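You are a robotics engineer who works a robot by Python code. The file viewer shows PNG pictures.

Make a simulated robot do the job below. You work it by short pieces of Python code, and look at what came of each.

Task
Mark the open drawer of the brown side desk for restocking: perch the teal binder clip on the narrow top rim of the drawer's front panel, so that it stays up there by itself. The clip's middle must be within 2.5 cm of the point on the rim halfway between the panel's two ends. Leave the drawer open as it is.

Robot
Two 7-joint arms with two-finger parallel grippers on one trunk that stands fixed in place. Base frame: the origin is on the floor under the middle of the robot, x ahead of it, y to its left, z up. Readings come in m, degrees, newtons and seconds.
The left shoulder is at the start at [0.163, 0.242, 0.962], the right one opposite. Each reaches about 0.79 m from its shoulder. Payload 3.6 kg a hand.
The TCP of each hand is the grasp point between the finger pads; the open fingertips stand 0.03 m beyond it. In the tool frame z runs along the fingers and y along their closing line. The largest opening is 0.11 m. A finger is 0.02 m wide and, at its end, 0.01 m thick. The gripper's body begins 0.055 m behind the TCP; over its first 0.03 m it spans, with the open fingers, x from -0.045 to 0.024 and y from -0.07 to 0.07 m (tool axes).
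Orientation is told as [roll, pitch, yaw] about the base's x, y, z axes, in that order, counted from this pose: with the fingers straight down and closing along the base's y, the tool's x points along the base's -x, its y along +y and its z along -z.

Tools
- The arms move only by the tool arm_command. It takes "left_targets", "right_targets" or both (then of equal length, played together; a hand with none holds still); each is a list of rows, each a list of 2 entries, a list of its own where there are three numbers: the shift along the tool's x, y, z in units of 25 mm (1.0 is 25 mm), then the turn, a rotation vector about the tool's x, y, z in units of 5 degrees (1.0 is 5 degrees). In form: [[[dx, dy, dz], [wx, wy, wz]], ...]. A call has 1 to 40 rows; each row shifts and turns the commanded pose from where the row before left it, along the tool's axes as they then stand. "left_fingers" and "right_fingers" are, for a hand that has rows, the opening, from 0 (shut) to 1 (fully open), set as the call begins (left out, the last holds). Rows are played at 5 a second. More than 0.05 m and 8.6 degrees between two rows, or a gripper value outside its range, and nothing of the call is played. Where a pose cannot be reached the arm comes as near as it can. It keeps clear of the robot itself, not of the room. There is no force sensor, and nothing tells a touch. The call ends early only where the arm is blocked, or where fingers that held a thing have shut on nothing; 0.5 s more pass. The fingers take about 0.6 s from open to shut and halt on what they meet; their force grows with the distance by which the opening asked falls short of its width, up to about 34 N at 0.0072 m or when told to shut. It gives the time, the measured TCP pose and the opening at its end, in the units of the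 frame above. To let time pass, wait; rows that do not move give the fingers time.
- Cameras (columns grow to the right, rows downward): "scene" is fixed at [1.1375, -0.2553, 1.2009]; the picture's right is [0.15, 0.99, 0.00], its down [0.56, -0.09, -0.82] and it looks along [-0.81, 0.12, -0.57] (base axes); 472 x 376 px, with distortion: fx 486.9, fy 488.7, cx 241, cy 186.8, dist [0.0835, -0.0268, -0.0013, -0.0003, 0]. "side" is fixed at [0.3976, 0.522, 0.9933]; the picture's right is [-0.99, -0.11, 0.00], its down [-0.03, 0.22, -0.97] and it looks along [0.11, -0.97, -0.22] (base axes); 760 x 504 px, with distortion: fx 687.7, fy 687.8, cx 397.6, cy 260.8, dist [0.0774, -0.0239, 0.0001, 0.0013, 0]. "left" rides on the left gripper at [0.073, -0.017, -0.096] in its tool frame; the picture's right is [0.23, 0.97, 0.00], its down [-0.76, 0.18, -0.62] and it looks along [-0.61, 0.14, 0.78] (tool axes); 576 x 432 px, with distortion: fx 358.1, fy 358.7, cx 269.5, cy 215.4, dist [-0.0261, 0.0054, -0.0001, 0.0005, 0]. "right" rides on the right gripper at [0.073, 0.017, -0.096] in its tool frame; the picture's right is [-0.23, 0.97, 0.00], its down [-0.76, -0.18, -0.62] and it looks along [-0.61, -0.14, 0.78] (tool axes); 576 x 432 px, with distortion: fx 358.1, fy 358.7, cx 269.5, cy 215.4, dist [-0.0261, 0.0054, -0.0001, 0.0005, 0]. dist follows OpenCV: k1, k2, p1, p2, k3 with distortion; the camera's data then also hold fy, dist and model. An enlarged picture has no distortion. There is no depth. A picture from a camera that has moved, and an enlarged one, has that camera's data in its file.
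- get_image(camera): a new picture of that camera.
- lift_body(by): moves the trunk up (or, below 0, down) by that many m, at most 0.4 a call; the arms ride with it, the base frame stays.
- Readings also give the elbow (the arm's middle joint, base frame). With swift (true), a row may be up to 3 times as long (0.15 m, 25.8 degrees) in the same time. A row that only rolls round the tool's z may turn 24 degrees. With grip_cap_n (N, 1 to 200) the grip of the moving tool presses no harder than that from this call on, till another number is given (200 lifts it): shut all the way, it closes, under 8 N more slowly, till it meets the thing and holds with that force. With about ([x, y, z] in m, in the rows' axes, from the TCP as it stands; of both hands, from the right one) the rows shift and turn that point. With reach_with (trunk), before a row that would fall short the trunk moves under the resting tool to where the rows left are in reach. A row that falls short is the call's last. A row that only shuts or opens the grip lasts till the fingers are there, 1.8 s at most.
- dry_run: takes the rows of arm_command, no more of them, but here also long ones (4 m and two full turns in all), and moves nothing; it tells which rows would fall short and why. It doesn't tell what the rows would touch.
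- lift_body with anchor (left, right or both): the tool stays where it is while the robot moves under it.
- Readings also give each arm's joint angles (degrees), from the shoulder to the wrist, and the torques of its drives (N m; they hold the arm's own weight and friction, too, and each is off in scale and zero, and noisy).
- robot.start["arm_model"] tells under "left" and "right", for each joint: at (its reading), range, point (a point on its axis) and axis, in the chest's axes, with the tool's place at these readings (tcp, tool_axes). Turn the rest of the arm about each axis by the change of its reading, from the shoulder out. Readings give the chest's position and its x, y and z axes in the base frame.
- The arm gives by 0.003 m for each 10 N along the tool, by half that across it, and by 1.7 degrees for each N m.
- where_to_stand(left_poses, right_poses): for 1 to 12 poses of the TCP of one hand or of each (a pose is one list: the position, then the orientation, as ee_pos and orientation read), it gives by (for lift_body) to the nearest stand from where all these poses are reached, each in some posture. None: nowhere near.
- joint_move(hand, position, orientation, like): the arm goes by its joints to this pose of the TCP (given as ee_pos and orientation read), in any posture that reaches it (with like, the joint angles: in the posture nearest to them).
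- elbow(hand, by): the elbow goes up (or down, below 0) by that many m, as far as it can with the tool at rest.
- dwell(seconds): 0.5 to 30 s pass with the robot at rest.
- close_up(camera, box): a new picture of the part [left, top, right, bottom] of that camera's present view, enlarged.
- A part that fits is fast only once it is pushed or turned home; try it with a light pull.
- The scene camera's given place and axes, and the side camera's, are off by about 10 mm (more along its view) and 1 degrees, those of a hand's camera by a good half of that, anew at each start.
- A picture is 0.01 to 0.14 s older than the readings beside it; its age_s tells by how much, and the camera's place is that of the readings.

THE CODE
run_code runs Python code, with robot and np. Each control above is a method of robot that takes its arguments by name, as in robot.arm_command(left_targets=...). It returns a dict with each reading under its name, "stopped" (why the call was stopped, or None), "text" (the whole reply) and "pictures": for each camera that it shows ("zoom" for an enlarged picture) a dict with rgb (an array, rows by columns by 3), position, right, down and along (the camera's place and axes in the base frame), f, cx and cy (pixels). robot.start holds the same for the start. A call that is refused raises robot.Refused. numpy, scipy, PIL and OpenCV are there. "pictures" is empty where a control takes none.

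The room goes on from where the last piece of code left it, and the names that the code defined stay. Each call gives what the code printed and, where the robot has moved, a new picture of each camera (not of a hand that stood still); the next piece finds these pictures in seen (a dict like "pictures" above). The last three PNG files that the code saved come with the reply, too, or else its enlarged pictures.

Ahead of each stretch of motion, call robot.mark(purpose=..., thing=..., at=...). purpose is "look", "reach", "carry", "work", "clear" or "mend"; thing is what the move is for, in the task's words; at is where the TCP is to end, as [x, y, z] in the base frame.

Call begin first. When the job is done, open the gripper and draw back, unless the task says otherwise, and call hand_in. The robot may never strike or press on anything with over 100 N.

Request:
begin()

```text
The code runs in /workdir/runs/start0.
clock: 0.0
left_ee_pos: [0.5667, 0.0775, 0.9491]
left_orientation: [0.1, -0.1, 0.1]
left_finger_gap: 0.1098
left_joint angles: [139.4, 21.7, -92.7, 88.5, 154.9, -120.3, 108.9]
left_joint torques: [12.53, 0.46, 5.21, -1.35, -0.03, 0.08, -0.06]
left_elbow: [0.4366, 0.3303, 1.0941]
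right_ee_pos: [0.39, -0.4169, 0.9586]
right_orientation: [0.1, 0.0, -0.1]
right_finger_gap: 0.11
right_joint angles: [46.4, 135.7, -13.2, 122.2, 163.1, -97.1, 43.2]
right_joint torques: [3.5, 8.3, 4.64, -4.47, 0.04, -0.15, 0.0]
right_elbow: [0.1043, -0.4658, 1.1741]
trunk travel left (down, up): [-0.084, 0.679]
chest position: [0.144, -0.0002, 0.9707]
chest axes: [[0.916, 0.0002, -0.4012], [-0.0002, 1.0, 0.0001], [0.4012, 0.0, 0.916]]
at 0 s; pictures: scene, right, left, side
```

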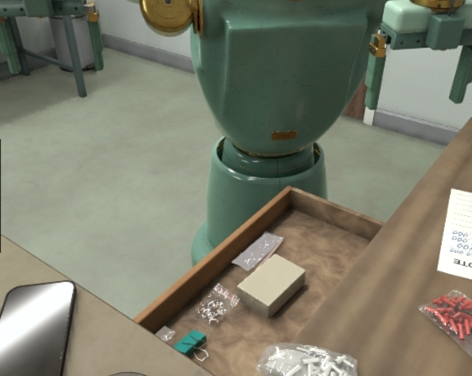

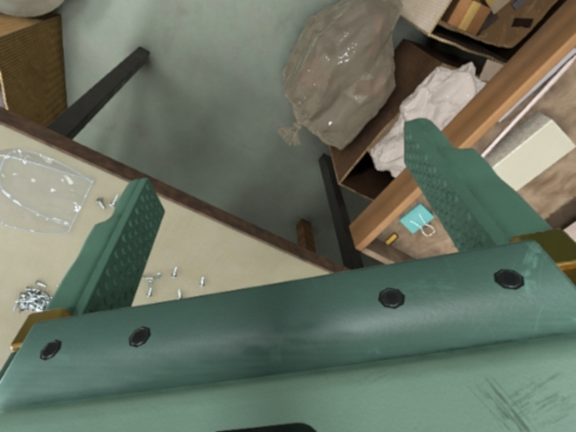

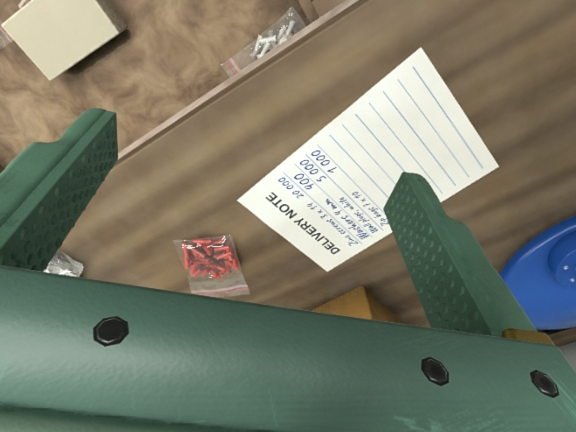

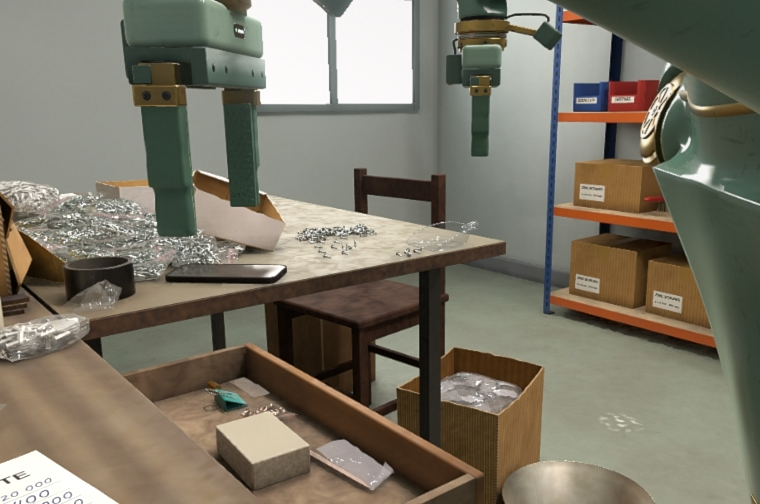

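```python
from PIL import Image
import cv2
print(robot.start.keys())
for k,v in robot.start['pictures'].items():
    print(k,{a:(b if a!='rgb' else b.shape) for a,b in v.items()})
print(robot.start['arm_model'])
z1=robot.close_up(camera='scene',box=[150,305,240,376])
z2=robot.close_up(camera='side',box=[170,360,290,440])
z3=robot.close_up(camera='right',box=[365,180,465,255])
for z in (z1,z2,z3):
    print({a:(b if a!='rgb' else b.shape) for a,b in z['pictures']['zoom'].items()})
```

```text
dict_keys(['stopped', 'text', 'clock', 'left_ee_pos', 'left_orientation', 'left_finger_gap', 'left_joint angles', 'left_joint torques', 'left_elbow', 'right_ee_pos', 'right_orientation', 'right_finger_gap', 'right_joint angles', 'right_joint torques', 'right_elbow', 'trunk travel left (down, up)', 'chest position', 'chest axes', 'pictures', 'arm_model'])
scene {'position': array([ 1.1375, -0.2553,  1.2009]), 'right': array([0.1513, 0.9885, 0.    ]), 'down': array([ 0.5649, -0.0865, -0.8206]), 'along': array([-0.8112,  0.1242, -0.5715]), 'f': 486.9, 'cx': 241.0, 'cy': 186.8, 'fy': 488.7, 'dist': array([ 0.0835, -0.0268, -0.0013, -0.0003,  0.    ]), 'model': 'radial', 'age_s': 0.037, 'rgb': (376, 472, 3)}
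right {'position': array([ 0.3166, -0.3994,  1.0546]), 'right': array([2.278e-01, 9.737e-01, 5.000e-04]), 'down': array([ 0.7613, -0.1784,  0.6234]), 'along': array([ 0.6071, -0.1417, -0.7819]), 'f': 358.1, 'cx': 269.5, 'cy': 215.4, 'fy': 358.7, 'dist': array([-0.0261,  0.0054, -0.0001,  0.0005,  0.    ]), 'model': 'radial', 'age_s': 0.029, 'rgb': (432, 576, 3)}
left {'position': array([0.4923, 0.0601, 1.0446]), 'right': array([-2.292e-01,  9.734e-01,  6.000e-04]), 'down': array([0.762 , 0.1791, 0.6223]), 'along': array([ 0.6056,  0.143 , -0.7828]), 'f': 358.1, 'cx': 269.5, 'cy': 215.4, 'fy': 358.7, 'dist': array([-0.0261,  0.0054, -0.0001,  0.0005,  0.    ]), 'model': 'radial', 'age_s': 0.028, 'rgb': (432, 576, 3)}
side {'position': array([0.3976, 0.522 , 0.9933]), 'right': array([-0.9936, -0.1134,  0.    ]), 'down': array([-0.0252,  0.2208, -0.975 ]), 'along': array([ 0.1105, -0.9687, -0.2222]), 'f': 687.7, 'cx': 397.6, 'cy': 260.8, 'fy': 687.8, 'dist': array([ 0.0774, -0.0239,  0.0001,  0.0013,  0.    ]), 'model': 'radial', 'age_s': 0.032, 'rgb': (504, 760, 3)}
{'left': {'at': [139.35, 21.7, -92.7, 88.51, 154.85, -120.29, 108.93], 'range': [[-66.0, 170.0], [-23.0, 147.0], [-147.0, 147.0], [2.0, 144.0], [-164.0, 164.0], [-164.0, 164.0], [-172.0, 172.0]], 'point': [[0.0192, 0.1738, 0.0], [0.0192, 0.2418, 0.0], [0.0759, 0.2765, 0.0661], [0.216, 0.3301, 0.2274], [0.2603, 0.257, 0.2725], [0.3174, 0.0772, 0.325], [0.3395, 0.0772, 0.2746]], 'axis': [[-0.0001, -1.0, 0.0001], [-0.7592, 0.0001, 0.6509], [-0.6048, -0.3698, -0.7053], [0.747, 0.0436, -0.6634], [-0.2917, 0.9182, -0.2681], [-0.9513, 0.2802, 0.1288], [-0.4017, 0.0004, 0.9158]], 'slides': [False, False, False, False, False, False, False], 'tcp': [0.3937, 0.0771, 0.151], 'tool_axes': [[-0.9158, -0.0012, -0.4017], [-0.001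, 1.0, -0.0009], [0.4017, -0.0004, -0.9158]]}, 'right': {'at': [46.4, 135.71, -13.17, 122.22, 163.06, -97.06, 43.22], 'range': [[-66.0, 170.0], [-23.0, 147.0], [-147.0, 147.0], [2.0, 144.0], [-164.0, 164.0], [-164.0, 164.0], [-172.0, 172.0]], 'point': [[0.0192, -0.1736, 0.0001], [0.0192, -0.2416, 0.0001], [-0.0293, -0.3069, 0.0463], [-0.1197, -0.4642, 0.1714], [-0.0335, -0.4623, 0.2151], [0.151, -0.4164, 0.2623], [0.1731, -0.4165, 0.2119]], 'axis': [[-0.0001, -1.0, 0.0001], [-0.6891, -0.0001, -0.7247], [-0.5187, -0.6982, 0.4933], [-0.3357, 0.6971, 0.6335], [0.9418, 0.2344, 0.2412], [0.7442, -0.6311, -0.2187], [0.4024, -0.0007, -0.9155]], 'slides': [False, False, False, False, False, False, False], 'tcp': [0.2274, -0.4166, 0.0884], 'tool_axes': [[-0.9155, -0.0004, -0.4024], [-0.0001, 1.0, -0.0008], [0.4024, -0.0007, -0.9155]]}}
{'position': array([ 1.1375, -0.2553,  1.2009]), 'right': array([0.1513, 0.9885, 0.    ]), 'down': array([ 0.5649, -0.0865, -0.8206]), 'along': array([-0.8112,  0.1242, -0.5715]), 'f': 2571.8, 'cx': 476.9, 'cy': -613.8, 'age_s': 0.037, 'rgb': (376, 472, 3)}
{'position': array([0.3976, 0.522 , 0.9933]), 'right': array([-0.9936, -0.1134,  0.    ]), 'down': array([-0.0252,  0.2208, -0.975 ]), 'along': array([ 0.1105, -0.9687, -0.2222]), 'f': 4355.7, 'cx': 1433.6, 'cy': -623.1, 'age_s': 0.032, 'rgb': (505, 760, 3)}
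{'position': array([ 0.3166, -0.3994,  1.0546]), 'right': array([2.278e-01, 9.737e-01, 5.000e-04]), 'down': array([ 0.7613, -0.1784,  0.6234]), 'along': array([ 0.6071, -0.1417, -0.7819]), 'f': 2037.5, 'cx': -544.2, 'cy': 205.5, 'age_s': 0.029, 'rgb': (435, 576, 3)}
at 0 s; pictures: 002_zoom.png, 003_zoom.png, 004_zoom.png
```

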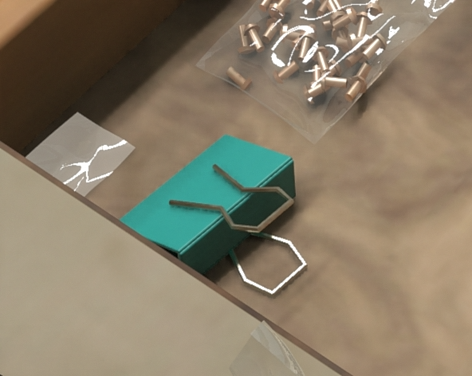

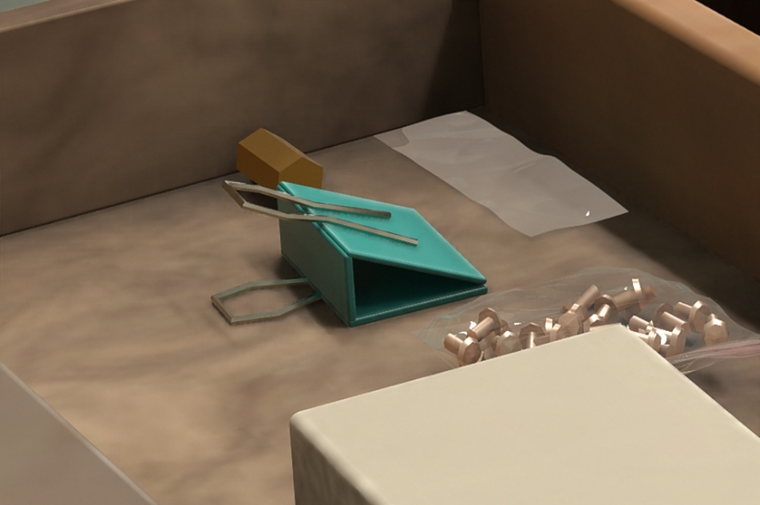

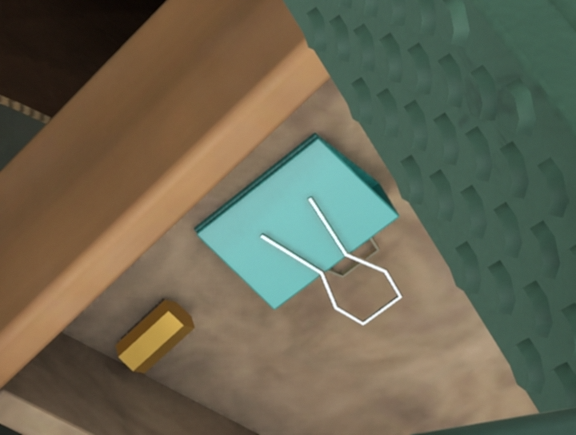

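```python
P0=robot.start['pictures']
Z={'scene_clip':z1['pictures']['zoom'],'side_clip':z2['pictures']['zoom'],'right_clip':z3['pictures']['zoom']}
def ray(c,u,v):
    fx=c['f'];fy=c.get('fy',fx)
    if 'dist' in c:
        K=np.array([[fx,0,c['cx']],[0,fy,c['cy']],[0,0,1.]])
        x,y=cv2.undistortPoints(np.array([[[u,v]]],float),K,np.array(c['dist'],float))[0,0]
    else:
        x=(u-c['cx'])/fx;y=(v-c['cy'])/fy
    d=np.array(c['along'])+x*np.array(c['right'])+y*np.array(c['down'])
    return np.array(c['position'],float),d/np.linalg.norm(d)
def proj(c,p):
    q=np.array(p,float)-c['position']
    x=q@c['right']/(q@c['along']);y=q@c['down']/(q@c['along'])
    if 'dist' in c:
        k1,k2,p1,p2,k3=c['dist'];r2=x*x+y*y;s=1+k1*r2+k2*r2*r2+k3*r2**3
        x,y=x*s+2*p1*x*y+p2*(r2+2*x*x),y*s+p1*(r2+2*y*y)+2*p2*x*y
    return np.array([c['f']*x+c['cx'],c.get('fy',c['f'])*y+c['cy']])
def tri(obs):
    A=np.zeros((3,3));b=np.zeros(3);R=[ray(*o) for o in obs]
    for o,d in R:
        M=np.eye(3)-np.outer(d,d);A+=M;b+=M@o
    p=np.linalg.solve(A,b)
    return p,[round(1000*np.linalg.norm(np.cross(p-o,d)),1) for o,d in R]
def onz(c,u,v,z):
    o,d=ray(c,u,v);return o+d*(z-o[2])/d[2]
def zoom(name,cam,box):
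    Z[name]=robot.close_up(camera=cam,box=box)['pictures']['zoom'];return Z[name]
zoom('scene_L','scene',[255,165,335,229]);zoom('side_L','side',[420,440,516,504]);zoom('side_R','side',[205,325,301,389])
np.set_printoptions(precision=4,suppress=True)
print(tri([(Z['scene_clip'],292,157),(Z['side_clip'],350,255),(Z['right_clip'],398,214)]))
print(tri([(Z['scene_clip'],178,251),(Z['side_clip'],281,182),(Z['right_clip'],275,308)]))
print(tri([(Z['scene_clip'],224,135),(Z['side_clip'],486,281),(Z['right_clip'],317,136)]))
print(tri([(Z['side_clip'],414,209),(Z['right_clip'],197,233)]))
```

```text
(array([ 0.6943, -0.2359,  0.6419]), [np.float64(2.6), np.float64(2.8), np.float64(1.2)])
(array([ 0.7198, -0.2671,  0.6426]), [np.float64(2.8), np.float64(3.0), np.float64(1.1)])
(array([ 0.6738, -0.2532,  0.6295]), [np.float64(2.3), np.float64(2.5), np.float64(1.2)])
(array([ 0.7012, -0.2837,  0.6283]), [np.float64(1.0), np.float64(1.0)])
at 0 s; pictures: 005_zoom.png, 006_zoom.png, 007_zoom.png
```

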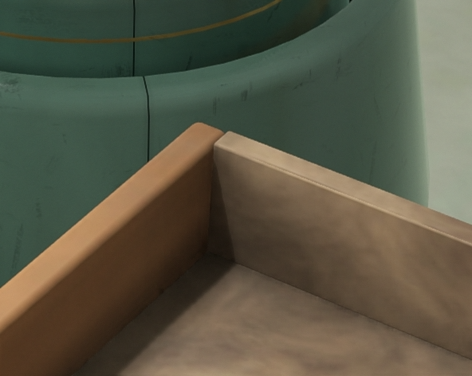

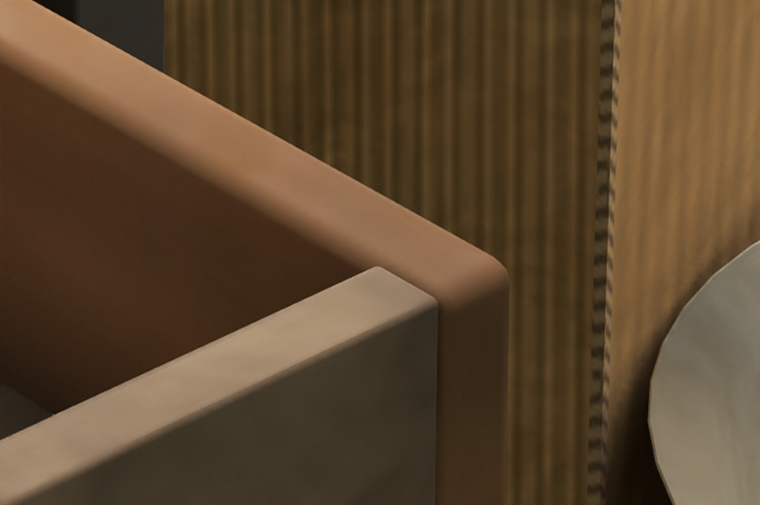

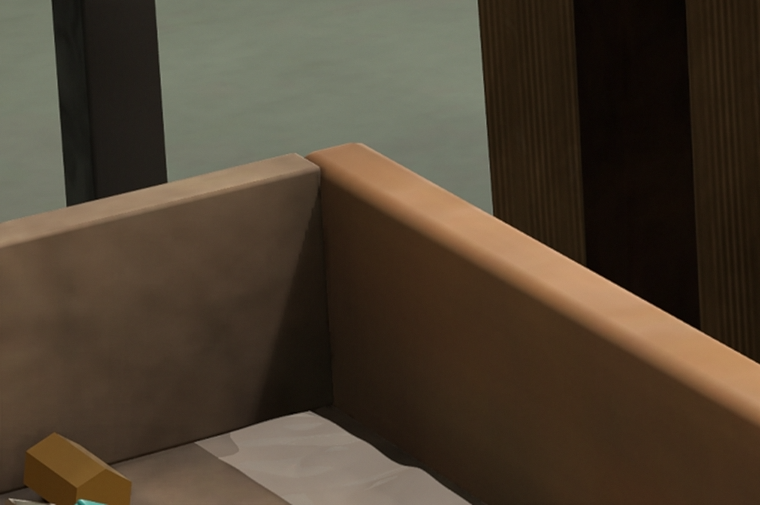

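```python
zoom('right_R','right',[330,200,426,272]);zoom('scene_R','scene',[115,280,195,344]);zoom('right_far','right',[456,0,576,150])
```

```text
at 0 s; pictures: 008_zoom.png, 009_zoom.png, 010_zoom.png
```

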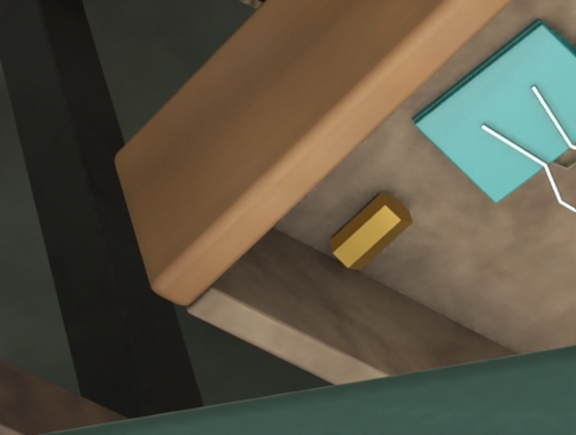

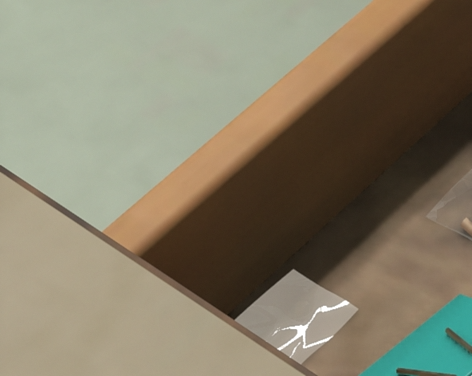

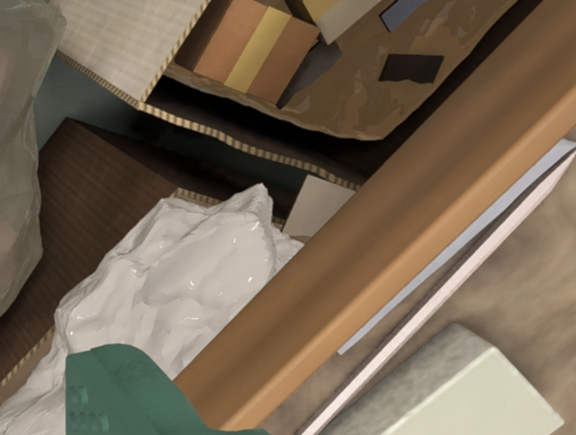

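```python
print('L side wall inner top corner',tri([(Z['scene_L'],215,145),(Z['side_L'],379,267)]))
print('L side wall outer top corner',tri([(Z['scene_L'],229,131),(Z['side_L'],437,299)]))
print('L panel outer',tri([(Z['scene_L'],198,121),(Z['side_L'],508,263)]))
print('R side wall outer top corner',tri([(Z['right_R'],189,311),(Z['side_R'],297,153)]))
print('R side wall inner top corner',tri([(Z['right_R'],211,288),(Z['side_R'],320,167)]))
print('R panel outer',tri([(Z['right_R'],152,291),(Z['side_R'],358,141)]))
print('brass',tri([(Z['right_clip'],156,336),(Z['side_clip'],280,165)]))
print('box',tri([(P0['scene'],274,253),(P0['side'],252,464)]),tri([(P0['scene'],305,270),(P0['side'],252,464)]))
# table edge
for z in (0.74,0.75,0.76,0.77):
    print(z,onz(P0['scene'],0,235,z),onz(P0['scene'],211,375,z),onz(P0['side'],506,241,z),onz(P0['side'],90,319,z),onz(P0['right'],0,122,z),onz(P0['right'],327,272,z))
    print('   desk',onz(P0['scene'],472,120,z),onz(P0['scene'],300,340,z),onz(P0['left'],360,5,z),onz(P0['left'],120,160,z),onz(P0['side'],86,344,z),onz(P0['side'],262,503,z))
zoom('side_lf','side',[110,80,290,250]);zoom('side_rf','side',[430,70,540,170]);zoom('scene_lf','scene',[350,10,472,120])
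```

```text
L side wall inner top corner (array([ 0.4001, -0.0462,  0.6667]), [np.float64(1.9), np.float64(1.9)])
L side wall outer top corner (array([ 0.3935, -0.0399,  0.6669]), [np.float64(1.8), np.float64(1.8)])
L panel outer (array([ 0.3857, -0.0485,  0.6667]), [np.float64(2.1), np.float64(2.1)])
R side wall outer top corner (array([ 0.713 , -0.3507,  0.6701]), [np.float64(1.0), np.float64(1.0)])
R side wall inner top corner (array([ 0.7067, -0.3447,  0.6698]), [np.float64(0.8), np.float64(0.8)])
R panel outer (array([ 0.7047, -0.3591,  0.6696]), [np.float64(0.8), np.float64(0.8)])
brass (array([ 0.7342, -0.296 ,  0.6312]), [np.float64(1.0), np.float64(1.0)])
box (array([ 0.595 , -0.1014,  0.6577]), [np.float64(28.0), np.float64(28.0)]) (array([ 0.6051, -0.0704,  0.6537]), [np.float64(2.6), np.float64(2.6)])
0.74 [ 0.5502 -0.5132  0.74  ] [ 0.8221 -0.2391  0.74  ] [ 0.3389 -0.7731  0.74  ] [ 0.8541 -0.2291  0.74  ] [ 0.3935 -0.6781  0.74  ] [ 0.6683 -0.4056  0.74  ]
   desk [0.3224 0.3403 0.74  ] [ 0.7934 -0.1348  0.74  ] [0.5177 0.1355 0.74  ] [ 0.6944 -0.0415  0.74  ] [ 0.8104 -0.1453  0.74  ] [0.5309 0.1298 0.74  ]
0.75 [ 0.5629 -0.5076  0.75  ] [ 0.8289 -0.2395  0.75  ] [ 0.3412 -0.7219  0.75  ] [ 0.8361 -0.1994  0.75  ] [ 0.3911 -0.6693  0.75  ] [ 0.6572 -0.4054  0.75  ]
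   desk [0.34   0.3273 0.75  ] [ 0.8009 -0.1374  0.75  ] [0.5169 0.1331 0.75  ] [ 0.6877 -0.0382  0.75  ] [ 0.7941 -0.119   0.75  ] [0.5257 0.1453 0.75  ]
0.76 [ 0.5756 -0.502   0.76  ] [ 0.8358 -0.2398  0.76  ] [ 0.3435 -0.6708  0.76  ] [ 0.8181 -0.1698  0.76  ] [ 0.3886 -0.6604  0.76  ] [ 0.646  -0.4052  0.76  ]
   desk [0.3577 0.3144 0.76  ] [ 0.8083 -0.14    0.76  ] [0.516  0.1306 0.76  ] [ 0.6811 -0.0349  0.76  ] [ 0.7778 -0.0926  0.76  ] [0.5204 0.1608 0.76  ]
0.77 [ 0.5884 -0.4964  0.77  ] [ 0.8426 -0.2402  0.77  ] [ 0.3459 -0.6197  0.77  ] [ 0.8001 -0.1401  0.77  ] [ 0.3862 -0.6516  0.77  ] [ 0.6348 -0.405   0.77  ]
   desk [0.3754 0.3015 0.77  ] [ 0.8158 -0.1427  0.77  ] [0.5152 0.1281 0.77  ] [ 0.6745 -0.0315  0.77  ] [ 0.7615 -0.0663  0.77  ] [0.5151 0.1763 0.77  ]
at 0 s; pictures: 011_zoom.png, 012_zoom.png, 013_zoom.png
```

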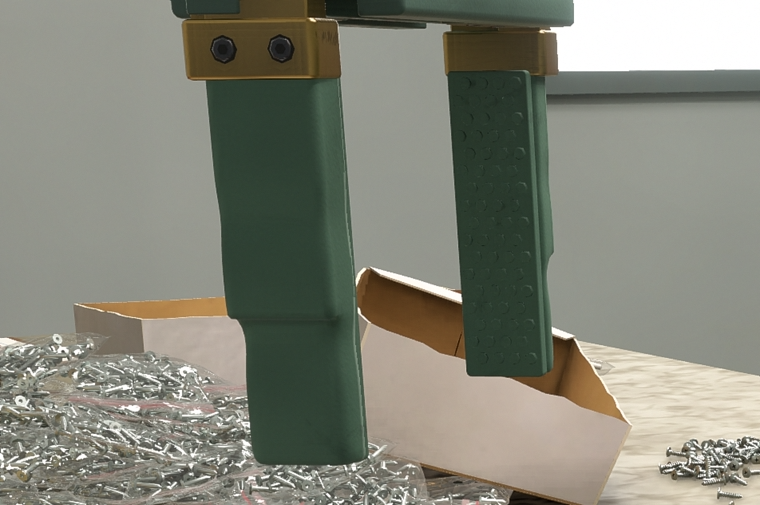

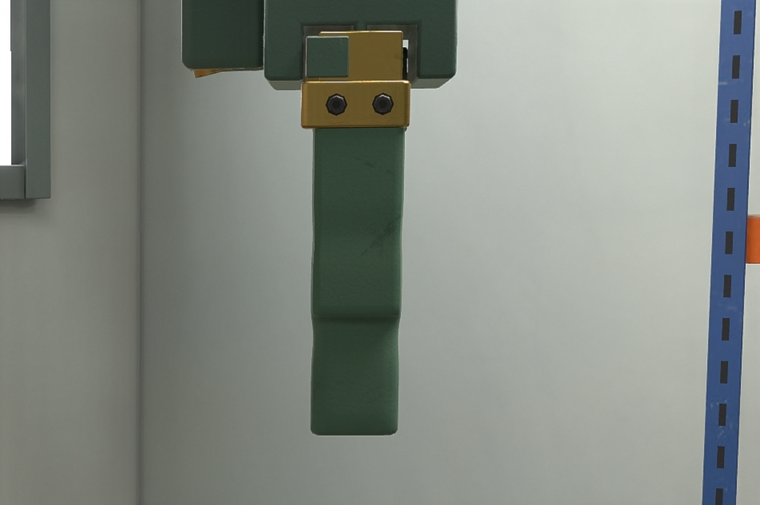

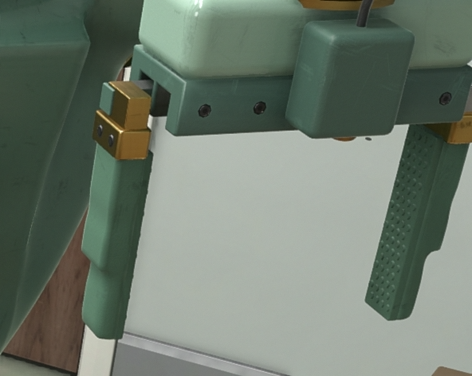

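```python
zoom('scene_rf','scene',[0,0,120,96]);zoom('right_f1','right',[90,160,200,243]);zoom('right_f2','right',[385,105,495,188])
```

```text
at 0 s; pictures: 014_zoom.png, 015_zoom.png, 016_zoom.png
```

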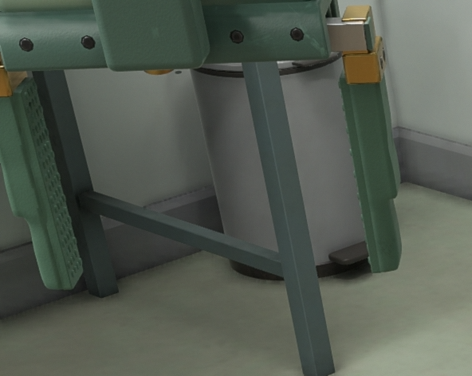

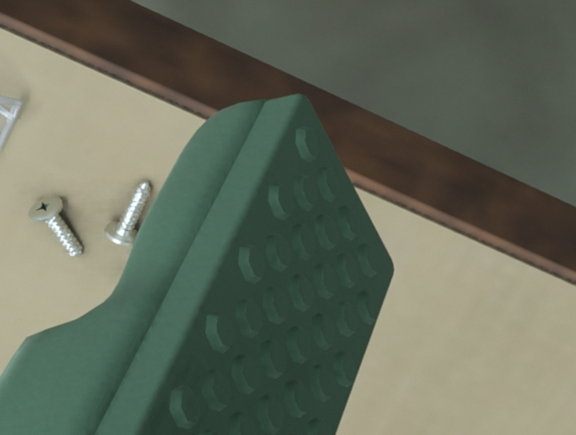

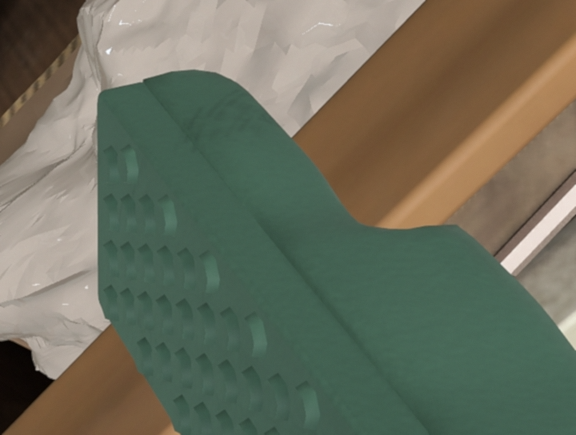

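```python
zoom('side_lb','side',[100,0,290,126]);zoom('side_rb','side',[420,0,580,106]);zoom('side_tab','side',[400,210,520,290])
```

```text
at 0 s; pictures: 017_zoom.png, 018_zoom.png, 019_zoom.png
```

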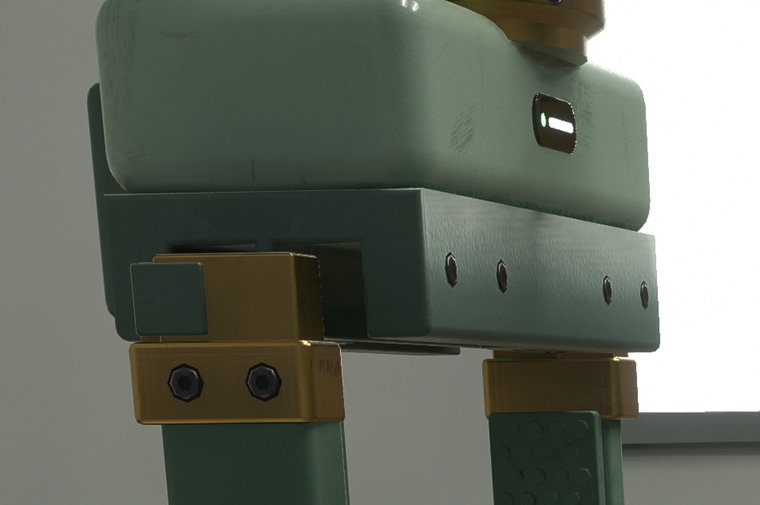

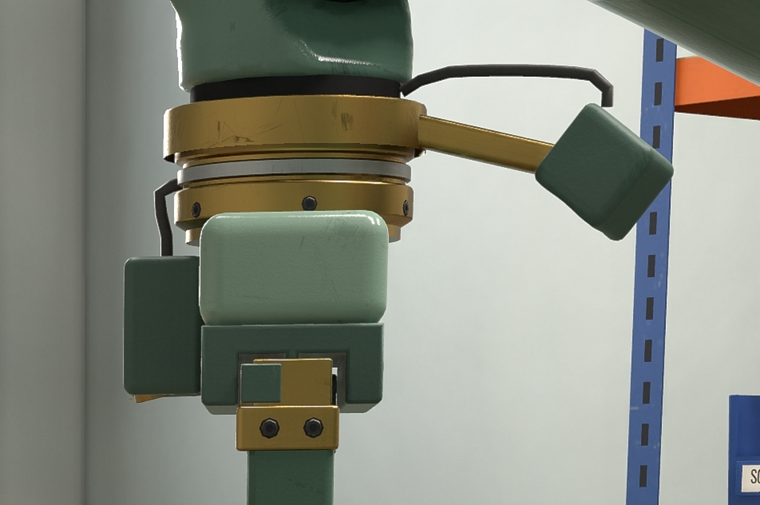

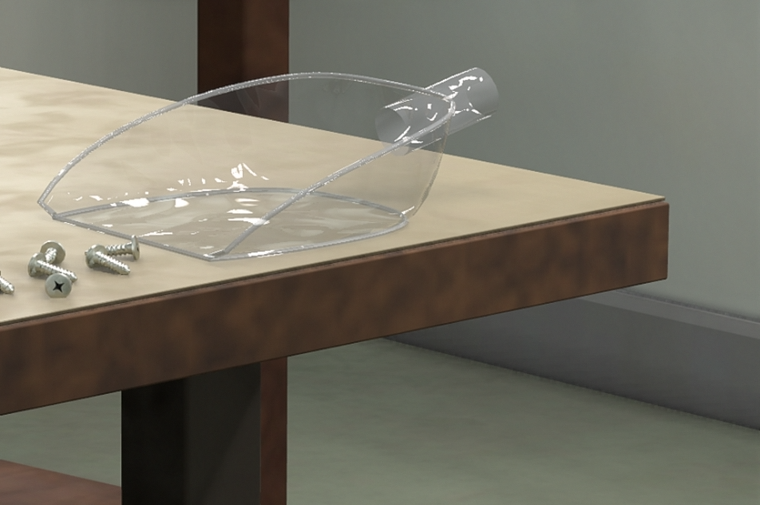

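```python
from scipy.spatial.transform import Rotation as Ro
from scipy.optimize import least_squares
R0=np.diag([-1.,1,-1])
def Rt(o): return Ro.from_euler('xyz',o,degrees=True).as_matrix()@R0
S=robot.start
def tp(rd,h,q): return np.array(rd[h+'_ee_pos'])+Rt(rd[h+'_orientation'])@np.array(q)
def corr(c,x):
    B=np.array([c['right'],c['down'],c['along']]).T
    U,_,V=np.linalg.svd(B);B=U@V
    B2=B@Ro.from_rotvec(x[3:]).as_matrix()
    d={k:v for k,v in c.items()};d['position']=np.array(c['position'])+B@x[:3]
    d['right'],d['down'],d['along']=B2.T
    return d
known=[('side',Z['side_lf'],(466,377),tp(S,'left',[-.01,-.055,.03])),
('side',Z['side_lf'],(546,377),tp(S,'left',[.01,-.055,.03])),
('side',Z['side_lf'],(307,465),tp(S,'left',[0,.064,.03])),
('side',Z['side_rf'],(354.5,435),tp(S,'right',[0,.064,.03])),
('scene',Z['scene_lf'],(364,301),tp(S,'left',[.01,.055,.03])),
('scene',Z['scene_lf'],(388,321),tp(S,'left',[-.01,.055,.03])),
('scene',Z['scene_lf'],(122,339),tp(S,'left',[-.01,-.055,.03])),
('scene',Z['scene_rf'],(371,273),tp(S,'right',[-.01,.055,.03])),
('scene',Z['scene_rf'],(83,270),tp(S,'right',[.01,-.055,.03])),
('scene',Z['scene_rf'],(73,290),tp(S,'right',[-.01,-.055,.03])),
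('right',Z['right_f1'],(305,92),tp(S,'right',[.01,-.055,.03])),
('right',Z['right_f1'],(395,268),tp(S,'right',[-.01,-.055,.03])),
('right',Z['right_f2'],(98,90),tp(S,'right',[.01,.055,.03])),
('right',Z['right_f2'],(99,305),tp(S,'right',[-.01,.055,.03])),
]
for n,c,uv,p in known: print(n,uv,proj(c,p))
pts={
'cA':[('scene',Z['scene_clip'],(293,157)),('side',Z['side_clip'],(350,255)),('right',Z['right_clip'],(398,214))],
'cB':[('scene',Z['scene_clip'],(178,252)),('side',Z['side_clip'],(280,182)),('right',Z['right_clip'],(275,308))],
'cC':[('scene',Z['scene_clip'],(224,135)),('side',Z['side_clip'],(486,280)),('right',Z['right_clip'],(318,137))],
'cD':[('side',Z['side_clip'],(414,209)),('right',Z['right_clip'],(197,233))],
'w1':[('scene',Z['scene_clip'],(214,167)),('side',Z['side_clip'],(417,242)),('right',Z['right_clip'],(310,199))],
'w2':[('scene',Z['scene_clip'],(170,203)),('side',Z['side_clip'],(390,214)),('right',Z['right_clip'],(262,236))],
'w3':[('scene',Z['scene_clip'],(292,200)),('side',Z['side_clip'],(243,205)),('right',Z['right_clip'],(400,296))],
'w4':[('scene',Z['scene_clip'],(257,230)),('side',Z['side_clip'],(225,184)),('right',Z['right_clip'],(364,323))],
'Li':[('scene',Z['scene_L'],(214,145)),('side',Z['side_L'],(379,266))],
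'Lo':[('scene',Z['scene_L'],(229,131)),('side',Z['side_L'],(437,299))],
'Ro':[('right',Z['right_R'],(188,311)),('side',Z['side_R'],(297,153))],
'Ri':[('right',Z['right_R'],(211,288)),('side',Z['side_R'],(320,167))],
}
CN=['scene','side','right']
def BA(known,pts,extra=None,verbose=True):
    names=list(pts)
    x0=np.concatenate([np.zeros(18)]+[tri([(c,*uv) for _,c,uv in pts[n]])[0] for n in names])
    def f(x):
        X={n:x[6*i:6*i+6] for i,n in enumerate(CN)};Pp={n:x[18+3*i:21+3*i] for i,n in enumerate(names)}
        r=[]
        for n in CN:
            s=.55 if n=='right' else 1
            r+=list(X[n][:3]/(s*np.array([.006,.006,.01])))+list(X[n][3:]/(s*np.radians(.7)))
        for n,c,uv,p in known:
            c2=corr(c,X[n]);d=np.linalg.norm(p-c2['position'])
            r+=list((proj(c2,p)-uv)/c['f']*d/.0007)
        for k in names:
            for n,c,uv in pts[k]:
                c2=corr(c,X[n]);d=np.linalg.norm(Pp[k]-c2['position'])
                r+=list((proj(c2,Pp[k])-uv)/c['f']*d/(.0003+.0015*d if n=='right' else .0005))
        if extra: r+=extra(X,Pp)
        return np.array(r)
    s=least_squares(f,x0,x_scale=.01)
    x=s.x;X={n:x[6*i:6*i+6] for i,n in enumerate(CN)};Pp={n:x[18+3*i:21+3*i] for i,n in enumerate(names)}
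    C=np.sqrt(np.diag(np.linalg.inv(s.jac.T@s.jac)))
    if verbose:
        print('rms',np.sqrt(np.mean(s.fun**2)),'max',np.abs(s.fun).max())
        for n in CN: print(n,X[n][:3]*1000,np.degrees(X[n][3:]))
        for i,n in enumerate(names): print(n,Pp[n],C[18+3*i:21+3*i]*1000)
    return X,Pp
def ex(X,P): return [(P['Li'][2]-P['Ri'][2])/.0005,(P['Lo'][2]-P['Ro'][2])/.0005,(P['cA'][2]-P['cB'][2])/.0003]
X,Pp=BA(known,pts,ex)
print(robot.where_to_stand(right_poses=[[0.697,-0.26,0.66,0,0,40.5],[0.697,-0.26,0.76,0,0,40.5],[0.549,-0.2,0.69,0,0,-44]]))
```

```text
side (466, 377) [484.8707 369.026 ]
side (546, 377) [561.7067 370.429 ]
side (307, 465) [329.4302 454.8296]
side (354.5, 435) [371.2642 436.0158]
scene (364, 301) [389.8178 278.47  ]
scene (388, 321) [415.5866 299.2397]
scene (122, 339) [148.8099 318.2843]
scene (371, 273) [373.3565 246.53  ]
scene (83, 270) [ 83.9188 243.8335]
scene (73, 290) [ 72.7585 263.1643]
right (305, 92) [229.3766  69.7232]
right (395, 268) [335.7673 263.5214]
right (98, 90) [117.316   59.3153]
right (99, 305) [114.9975 297.5123]
rms 0.4795880619338506 max 2.0289487360732807
scene [  5.0302   2.3319 -10.9147] [ 0.7319  0.0457 -0.0252]
side [ 1.8707 -0.2147  5.2303] [0.0829 0.0859 0.6359]
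right [-4.0494  1.1422 -9.5906] [0.4104 0.5362 0.2626]
cA [ 0.6909 -0.2313  0.6468] [0.7517 0.9365 0.8238]
cB [ 0.7169 -0.2633  0.6468] [0.7466 0.9888 0.8332]
cC [ 0.6705 -0.2488  0.6344] [0.7607 0.877  0.8687]
cD [ 0.696  -0.2801  0.6346] [0.9254 1.324  1.0201]
w1 [ 0.6855 -0.2524  0.6401] [0.755  0.9132 0.8705]
w2 [ 0.6955 -0.2648  0.6402] [0.7552 0.9311 0.8873]
w3 [ 0.712  -0.233   0.6555] [0.7451 0.9956 0.8508]
w4 [ 0.7196 -0.2427  0.6553] [0.7458 1.0102 0.8644]
Li [ 0.399  -0.0388  0.675 ] [1.0294 0.7016 0.7823]
Lo [ 0.3925 -0.0321  0.6753] [1.0471 0.7159 0.7903]
Ro [ 0.7078 -0.3481  0.6754] [0.9699 1.3153 0.835 ]
Ri [ 0.7016 -0.342   0.6751] [0.9553 1.2971 0.8278]
{'stopped': None, 'text': 'by: 0.0', 'by': 0.0, 'pictures': {}}
at 0 s; pictures: scene, side
```

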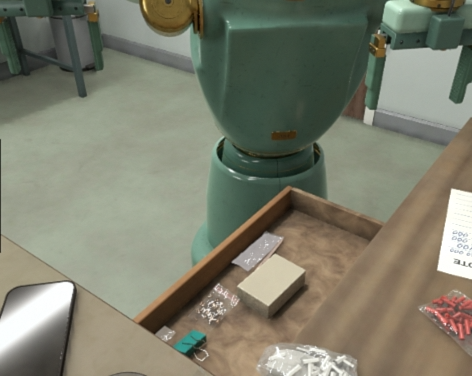

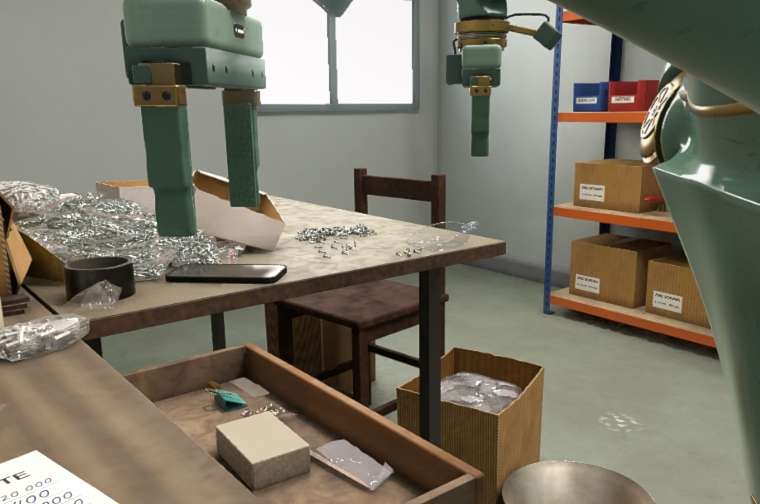

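```python
def C(n,c): return corr(c,X[n])
g=np.array([0.6977,-0.2523]);yawg=39.1
ay=np.array([-np.sin(np.radians(yawg)),np.cos(np.radians(yawg))]);ax=np.array([-np.cos(np.radians(yawg)),-np.sin(np.radians(yawg))])
def rel(p): return np.array([(p[:2]-g)@ax,(p[:2]-g)@ay,p[2]])
for nm,uv in (('bag c1',(196,65)),('bag c2',(315,142)),('rivet',(239,78)),('film',(135,148))): print(nm,rel(onz(C('scene',Z['scene_clip']),*uv,0.634)))
for uv in ((165,300),(193,325),(135,372)): print('brass',rel(onz(C('right',Z['right_clip']),*uv,0.637)))
for z in (0.745,0.75,0.755): print(z,[rel(onz(C(n,c),*uv,z)) for n,c,uv in (('scene',Z['scene_clip'],(0,143)),('scene',Z['scene_clip'],(350,375)),('right',Z['right_f1'],(575,280)),('right',Z['right_f1'],(0,22)))])
cmd={'p':np.array(S['right_ee_pos'],float),'R':Rt(S['right_orientation'])}
def rows_for(poses,start=None):
    p,R=(cmd['p'],cmd['R']) if start is None else start
    rows=[]
    for q,Q in poses:
        rows.append([list(map(float,R.T@(q-p)/.025)),list(map(float,Ro.from_matrix(R.T@Q).as_rotvec(degrees=True)/5))]);p,R=q,Q
    return rows
def curve(ctrl,R1,n,start=None,rot_end=1.0,rot_start=0.0):
    p,R=(cmd['p'],cmd['R']) if start is None else start
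    Pc=np.array([p]+[np.array(c,float) for c in ctrl])
    from math import comb
    m=len(Pc)-1;t=np.linspace(0,1,400)
    B=sum(comb(m,i)*((1-t)**(m-i)*t**i)[:,None]*Pc[i] for i in range(m+1))
    L=np.r_[0,np.cumsum(np.linalg.norm(np.diff(B,axis=0),axis=1))];L/=max(L[-1],1e-9)
    w=Ro.from_matrix(R.T@R1).as_rotvec();out=[]
    for k in range(1,n+1):
        u=k/n;s=u*u*(3-2*u)
        v=np.clip((u-rot_start)/(rot_end-rot_start),0,1);v=v*v*(3-2*v)
        out.append((np.array([np.interp(s,L,B[:,j]) for j in range(3)]),R@Ro.from_rotvec(w*v).as_matrix()))
    return out
def go(poses,**kw):
    r=robot.arm_command(right_targets=rows_for(poses),**kw)
    cmd['p'],cmd['R']=poses[-1]
    print(r['stopped'],r['clock'],'cmd',cmd['p'],'meas',r['right_ee_pos'],r['right_orientation'],r['right_finger_gap'],r['right_joint angles'],r['right_elbow'],r['right_joint torques'])
    return r
hov=np.r_[g,0.725]
path1=curve([[0.62,-0.285,0.93],np.r_[g,0.86],hov],Rt([0,0,yawg]),16,rot_end=.85)
p2=curve([np.r_[g,0.664]],Rt([0,0,yawg]),3,start=path1[-1])
p3=curve([np.r_[g,0.78],[0.547,-0.194,0.79],[0.547,-0.194,0.707]],Rt([0,0,-45]),18,start=p2[-1])
print(robot.dry_run(right_targets=rows_for(path1+p2+p3))['text'])
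print(max(np.linalg.norm(r[0])*.025 for r in rows_for(path1)))
```

```text
bag c1 [0.0433 0.0318 0.634 ]
bag c2 [-0.0011  0.0353  0.634 ]
rivet [0.0308 0.0368 0.634 ]
film [0.0341 0.0006 0.634 ]
brass [ 0.0093 -0.0406  0.637 ]
brass [-0.0043 -0.0419  0.637 ]
brass [-0.0052 -0.0636  0.637 ]
0.745 [array([-0.0172, -0.074 ,  0.745 ]), array([-0.1161, -0.0636,  0.745 ]), array([ 0.3027, -0.1127,  0.745 ]), array([ 0.4244, -0.1256,  0.745 ])]
0.75 [array([-0.0209, -0.0763,  0.75  ]), array([-0.1186, -0.066 ,  0.75  ]), array([ 0.3042, -0.1089,  0.75  ]), array([ 0.424 , -0.1216,  0.75  ])]
0.755 [array([-0.0245, -0.0785,  0.755 ]), array([-0.1212, -0.0684,  0.755 ]), array([ 0.3056, -0.1051,  0.755 ]), array([ 0.4235, -0.1177,  0.755 ])]
right hand would fall short: row 16, 18, 19 (row 16: joint 1, 2 at its end (1 is at the shoulder); short by 0.006 m and 0.0 degrees; another posture of the arm reaches the last pose; with reach_with the robot looks for a place from which the rows are in reach)
0.0437024264258742
at 0 s; pictures: scene, side
```

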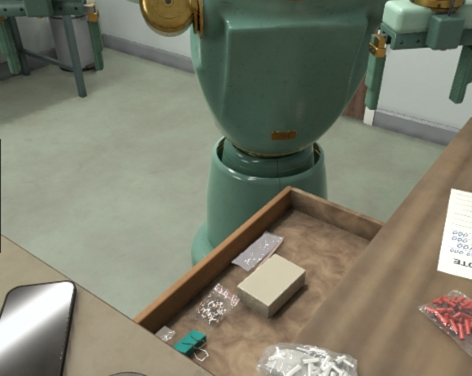

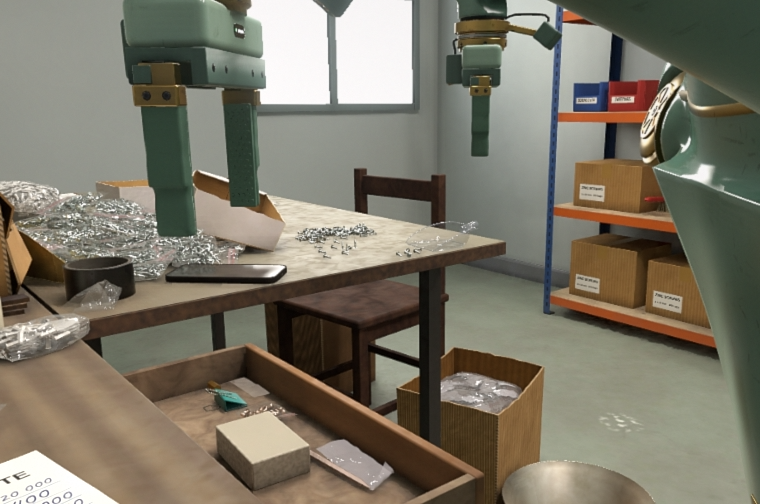

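```python
AM=S['arm_model']['right']
def fk(q,rd=S,full=False):
    Rc=np.array(rd['chest axes']).T;pc=np.array(rd['chest position'])
    R=np.eye(3);t=np.zeros(3);ps=[]
    for i in range(7):
        a=np.array(AM['axis'][i]);a/=np.linalg.norm(a);p=np.array(AM['point'][i])
        ps.append(pc+Rc@(R@p+t))
        Ri=Ro.from_rotvec(a*np.radians(q[i]-AM['at'][i])).as_matrix()
        t=t+R@(p-Ri@p);R=R@Ri
    P=pc+Rc@(R@np.array(AM['tcp'])+t);Q=Rc@R@np.array(AM['tool_axes']).T
    return (P,Q,ps) if full else (P,Q)
q0=np.array(S['right_joint angles']);print(fk(q0,full=True))
lo,hi=np.array(AM['range']).T
def ik(p,R,q,w=1e-5):
    def f(x):
        P,Q=fk(x);return np.r_[P-p,.2*Ro.from_matrix(Q@R.T).as_rotvec(),w*(x-q)]
    s=least_squares(f,np.clip(q,lo+.1,hi-.1),bounds=(lo,hi),max_nfev=60);return s.x,np.linalg.norm(s.fun[:6])
rng=np.random.default_rng(0);sol=[]
for k in range(60):
    q,e=ik(np.r_[g,0.664],Rt([0,0,yawg]),rng.uniform(lo,hi),1e-6)
    if e<1e-3: sol.append(q)
sol.sort(key=lambda q:np.abs(q-q0).sum())
for q in sol: print(np.round(q),'margin',round(min((q-lo).min(),(hi-q).min())),'elbow',fk(q,full=True)[2][3])
```

```text
(array([ 0.3877, -0.4168,  0.9603]), array([[-1.    , -0.0007,  0.0006],
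       [-0.0006,  1.    , -0.    ],
       [-0.0006, -0.    , -1.    ]]), [array([ 0.1617, -0.1738,  0.9631]), array([ 0.1617, -0.2418,  0.9631]), array([ 0.1358, -0.3071,  1.0248]), array([ 0.1032, -0.4645,  1.1756]), array([ 0.1997, -0.4626,  1.1811]), array([ 0.3877, -0.4168,  1.1503]), array([ 0.3877, -0.4168,  1.0952])])
[  87.   26.  -57.   61.   98. -116.   26.] margin 48 elbow [ 0.4281 -0.3573  0.8453]
[  79.   19.  -36.   61.   87. -129.   27.] margin 35 elbow [ 0.4217 -0.3283  0.811 ]
[  77.   17.  -31.   61.   84. -132.   26.] margin 32 elbow [ 0.4205 -0.3194  0.8043]
[  76.   14.  -24.   61.   79. -136.   25.] margin 28 elbow [ 0.4191 -0.3062  0.7964]
[  75.   12.  -20.   61.   76. -138.   25.] margin 26 elbow [ 0.4184 -0.2966  0.7919]
[100.  30. -85.  61. 111. -99.  22.] margin 53 elbow [ 0.4383 -0.3734  0.8972]
[100.  30. -85.  61. 111. -99.  22.] margin 53 elbow [ 0.4384 -0.3734  0.8975]
[  73.    1.   -0.   61.   57. -143.   16.] margin 21 elbow [ 0.4173 -0.2493  0.782 ]
[ 113.   28. -113.   61.  125.  -82.   15.] margin 34 elbow [ 0.4492 -0.3656  0.9499]
[  73.   -1.    5.   61.   51. -142.   13.] margin 22 elbow [ 0.4176 -0.2369  0.7823]
[ 120.   25. -128.   61.  135.  -74.   10.] margin 19 elbow [ 0.4547 -0.3522  0.9754]
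[ 76.  15. -26.  61. 161. 134. 106.] margin 3 elbow [ 0.4195 -0.3107  0.7988]
[ 73.   6.  -8.  61. 136. 141.  91.] margin 23 elbow [ 0.4172 -0.2699  0.7839]
[ 75.  -9.  19.  61. 106. 139.  76.] margin 14 elbow [ 0.4198 -0.2018  0.79  ]
[ 75. -10.  21.  61. 104. 138.  75.] margin 13 elbow [ 0.4201 -0.1984  0.7913]
[ 79. -18.  38.  61.  93. 129.  73.] margin 5 elbow [ 0.425  -0.1644  0.8118]
[ 85. -23.  53.  61.  84. 119.  73.] margin 0 elbow [ 0.4307 -0.1414  0.8376]
[ 85. -23.  53.  61.  84. 119.  73.] margin 0 elbow [ 0.4307 -0.1414  0.8376]
[123. -20. 137.  61.  38.  69.  94.] margin 3 elbow [ 0.4616 -0.1556  0.991 ]
[126. -16. 147.  61.  29.  64. 100.] margin 0 elbow [ 0.4643 -0.1727  1.0058]
[126. -16. 147.  61.  29.  64. 100.] margin 0 elbow [ 0.4643 -0.1727  1.0058]
[120. -22. 130.  61. -96. -72. -49.] margin 1 elbow [ 0.4596 -0.1462  0.9799]
[121. -21. 132.  61. -99. -71. -49.] margin 2 elbow [ 0.4603 -0.149   0.9834]
[121. -21. 133.  61. -99. -71. -49.] margin 2 elbow [ 0.4604 -0.1495  0.984 ]
[ 124.  -19.  139.   61. -107.  -68.  -48.] margin 4 elbow [ 0.4622 -0.1587  0.9939]
[ 126.  -16.  147.   61. -117.  -64.  -46.] margin 0 elbow [ 0.4642 -0.172   1.0051]
[  85.   25.  -53.   61. -164.  119.  126.] margin 0 elbow [ 0.4268 -0.3536  0.8389]
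[  85.   25.  -53.   61. -164.  119.  126.] margin 0 elbow [ 0.4268 -0.3536  0.8389]
[  85.   25.  -53.   61. -164.  119.  126.] margin 0 elbow [ 0.4268 -0.3536  0.8389]
[  94.   29.  -74.   61. -141.  106.  137.] margin 23 elbow [ 0.434  -0.3701  0.8761]
[ 121.   24. -132.   61.  -82.   72.  148.] margin 15 elbow [ 0.456  -0.3478  0.9817]
at 0 s; pictures: none, as the robot has not moved
```

```python
for tgt in ([0.69,-0.25,0.78],[0.68,-0.25,0.80]):
    q1,e=ik(np.array(tgt),Rt([0,0,yawg]),np.array([115,35,-90,68,120,-100,40.]))
    print(tgt,np.round(q1),e)
    for s in np.linspace(0,1,11):
        P,Q,ps=fk(q0+(q1-q0)*s,full=True)
        print(round(s,1),P,np.round(Ro.from_matrix(Q@R0.T).as_euler('xyz',degrees=True)),'elbow',ps[3],'to table',round((1.06-(P[0]-P[1]))/1.414,3))
for c1 in ([0.5,-0.25,0.85],[0.45,-0.25,0.8],[0.55,-0.35,0.8],[0.5,-0.2,0.95]):
    path1=curve([c1,np.r_[g,0.84],hov],Rt([0,0,yawg]),16,rot_end=.85)
    print(c1,robot.dry_run(right_targets=rows_for(path1+p2+p3))['text'])
```

```text
[0.69, -0.25, 0.78] [ 115.   34.  -91.   69.  127. -110.   31.] 6.618428670794238e-07
0.0 [ 0.3877 -0.4168  0.9603] [-0. -0.  0.] elbow [ 0.1032 -0.4645  1.1756] to table 0.181
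0.1 [ 0.4029 -0.4493  0.9425] [ 7. -4. -2.] elbow [ 0.1    -0.5018  1.1266] to table 0.147
0.2 [ 0.4228 -0.4712  0.9131] [14. -7. -4.] elbow [ 0.1105 -0.5298  1.0753] to table 0.117
0.3 [ 0.4493 -0.4786  0.8768] [20. -7. -3.] elbow [ 0.1344 -0.5475  1.0261] to table 0.093
0.4 [ 0.4821 -0.4703  0.8393] [24. -8. -1.] elbow [ 0.1701 -0.5544  0.9833] to table 0.076
0.5 [ 0.5191 -0.4473  0.8055] [26. -7.  3.] elbow [ 0.2147 -0.5503  0.9501] to table 0.066
0.6 [ 0.5573 -0.4128  0.7792] [26. -7.  9.] elbow [ 0.2647 -0.5358  0.929 ] to table 0.064
0.7 [ 0.5943 -0.3715  0.7626] [23. -6. 16.] elbow [ 0.3159 -0.5113  0.9211] to table 0.067
0.8 [ 0.6287 -0.3281  0.7566] [18. -5. 24.] elbow [ 0.3641 -0.4782  0.9263] to table 0.073
0.9 [ 0.6604 -0.2868  0.762 ] [10. -3. 32.] elbow [ 0.4056 -0.4375  0.9432] to table 0.08
1.0 [ 0.69 -0.25  0.78] [-0. -0. 39.] elbow [ 0.4372 -0.391   0.9692] to table 0.085
[0.68, -0.25, 0.8] [ 118.   35.  -92.   72.  129. -112.   34.] 6.334345711380416e-07
0.0 [ 0.3877 -0.4168  0.9603] [-0. -0.  0.] elbow [ 0.1032 -0.4645  1.1756] to table 0.181
0.1 [ 0.401  -0.4479  0.9428] [ 7. -4. -2.] elbow [ 0.0988 -0.5013  1.127 ] to table 0.149
0.2 [ 0.4195 -0.468   0.9145] [14. -6. -3.] elbow [ 0.1084 -0.5291  1.0761] to table 0.122
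0.3 [ 0.4449 -0.474   0.8801] [20. -7. -3.] elbow [ 0.1316 -0.5469  1.0276] to table 0.1
0.4 [ 0.4769 -0.4648  0.8451] [24. -7. -0.] elbow [ 0.1668 -0.5543  0.9856] to table 0.084
0.5 [ 0.5131 -0.4416  0.8143] [26. -7.  4.] elbow [ 0.2111 -0.5511  0.9536] to table 0.074
0.6 [ 0.5507 -0.4076  0.7912] [26. -7. 10.] elbow [ 0.2608 -0.5376  0.9338] to table 0.072
0.7 [ 0.587  -0.3672  0.7774] [23. -6. 17.] elbow [ 0.3117 -0.5146  0.9275] to table 0.075
0.8 [ 0.6207 -0.325   0.7739] [18. -5. 25.] elbow [ 0.3597 -0.483   0.9345] to table 0.081
0.9 [ 0.6515 -0.2852  0.781 ] [10. -3. 32.] elbow [ 0.4008 -0.444   0.9532] to table 0.087
1.0 [ 0.68 -0.25  0.8 ] [-0. -0. 39.] elbow [ 0.432  -0.3992  0.9811] to table 0.092
[0.5, -0.25, 0.85] right hand would fall short: row 16, 18, 19 (row 16: joint 1, 2 at its end (1 is at the shoulder); short by 0.006 m and 0.0 degrees; another posture of the arm reaches the last pose; with reach_with the robot looks for a place from which the rows are in reach)
[0.45, -0.25, 0.8] right hand would fall short: row 16, 18, 19 (row 16: joint 1, 2 at its end (1 is at the shoulder); short by 0.006 m and 0.0 degrees; another posture of the arm reaches the last pose; with reach_with the robot looks for a place from which the rows are in reach)
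[0.55, -0.35, 0.8] right hand would fall short: row 16, 18, 19 (row 16: joint 1, 2 at its end (1 is at the shoulder); short by 0.005 m and 0.0 degrees; another posture of the arm reaches the last pose; with reach_with the robot looks for a place from which the rows are in reach)
[0.5, -0.2, 0.95] right hand would fall short: row 16, 18, 19 (row 16: joint 1, 2 at its end (1 is at the shoulder); short by 0.006 m and 0.0 degrees; another posture of the arm reaches the last pose; with reach_with the robot looks for a place from which the rows are in reach)
at 0 s; pictures: scene, side
```

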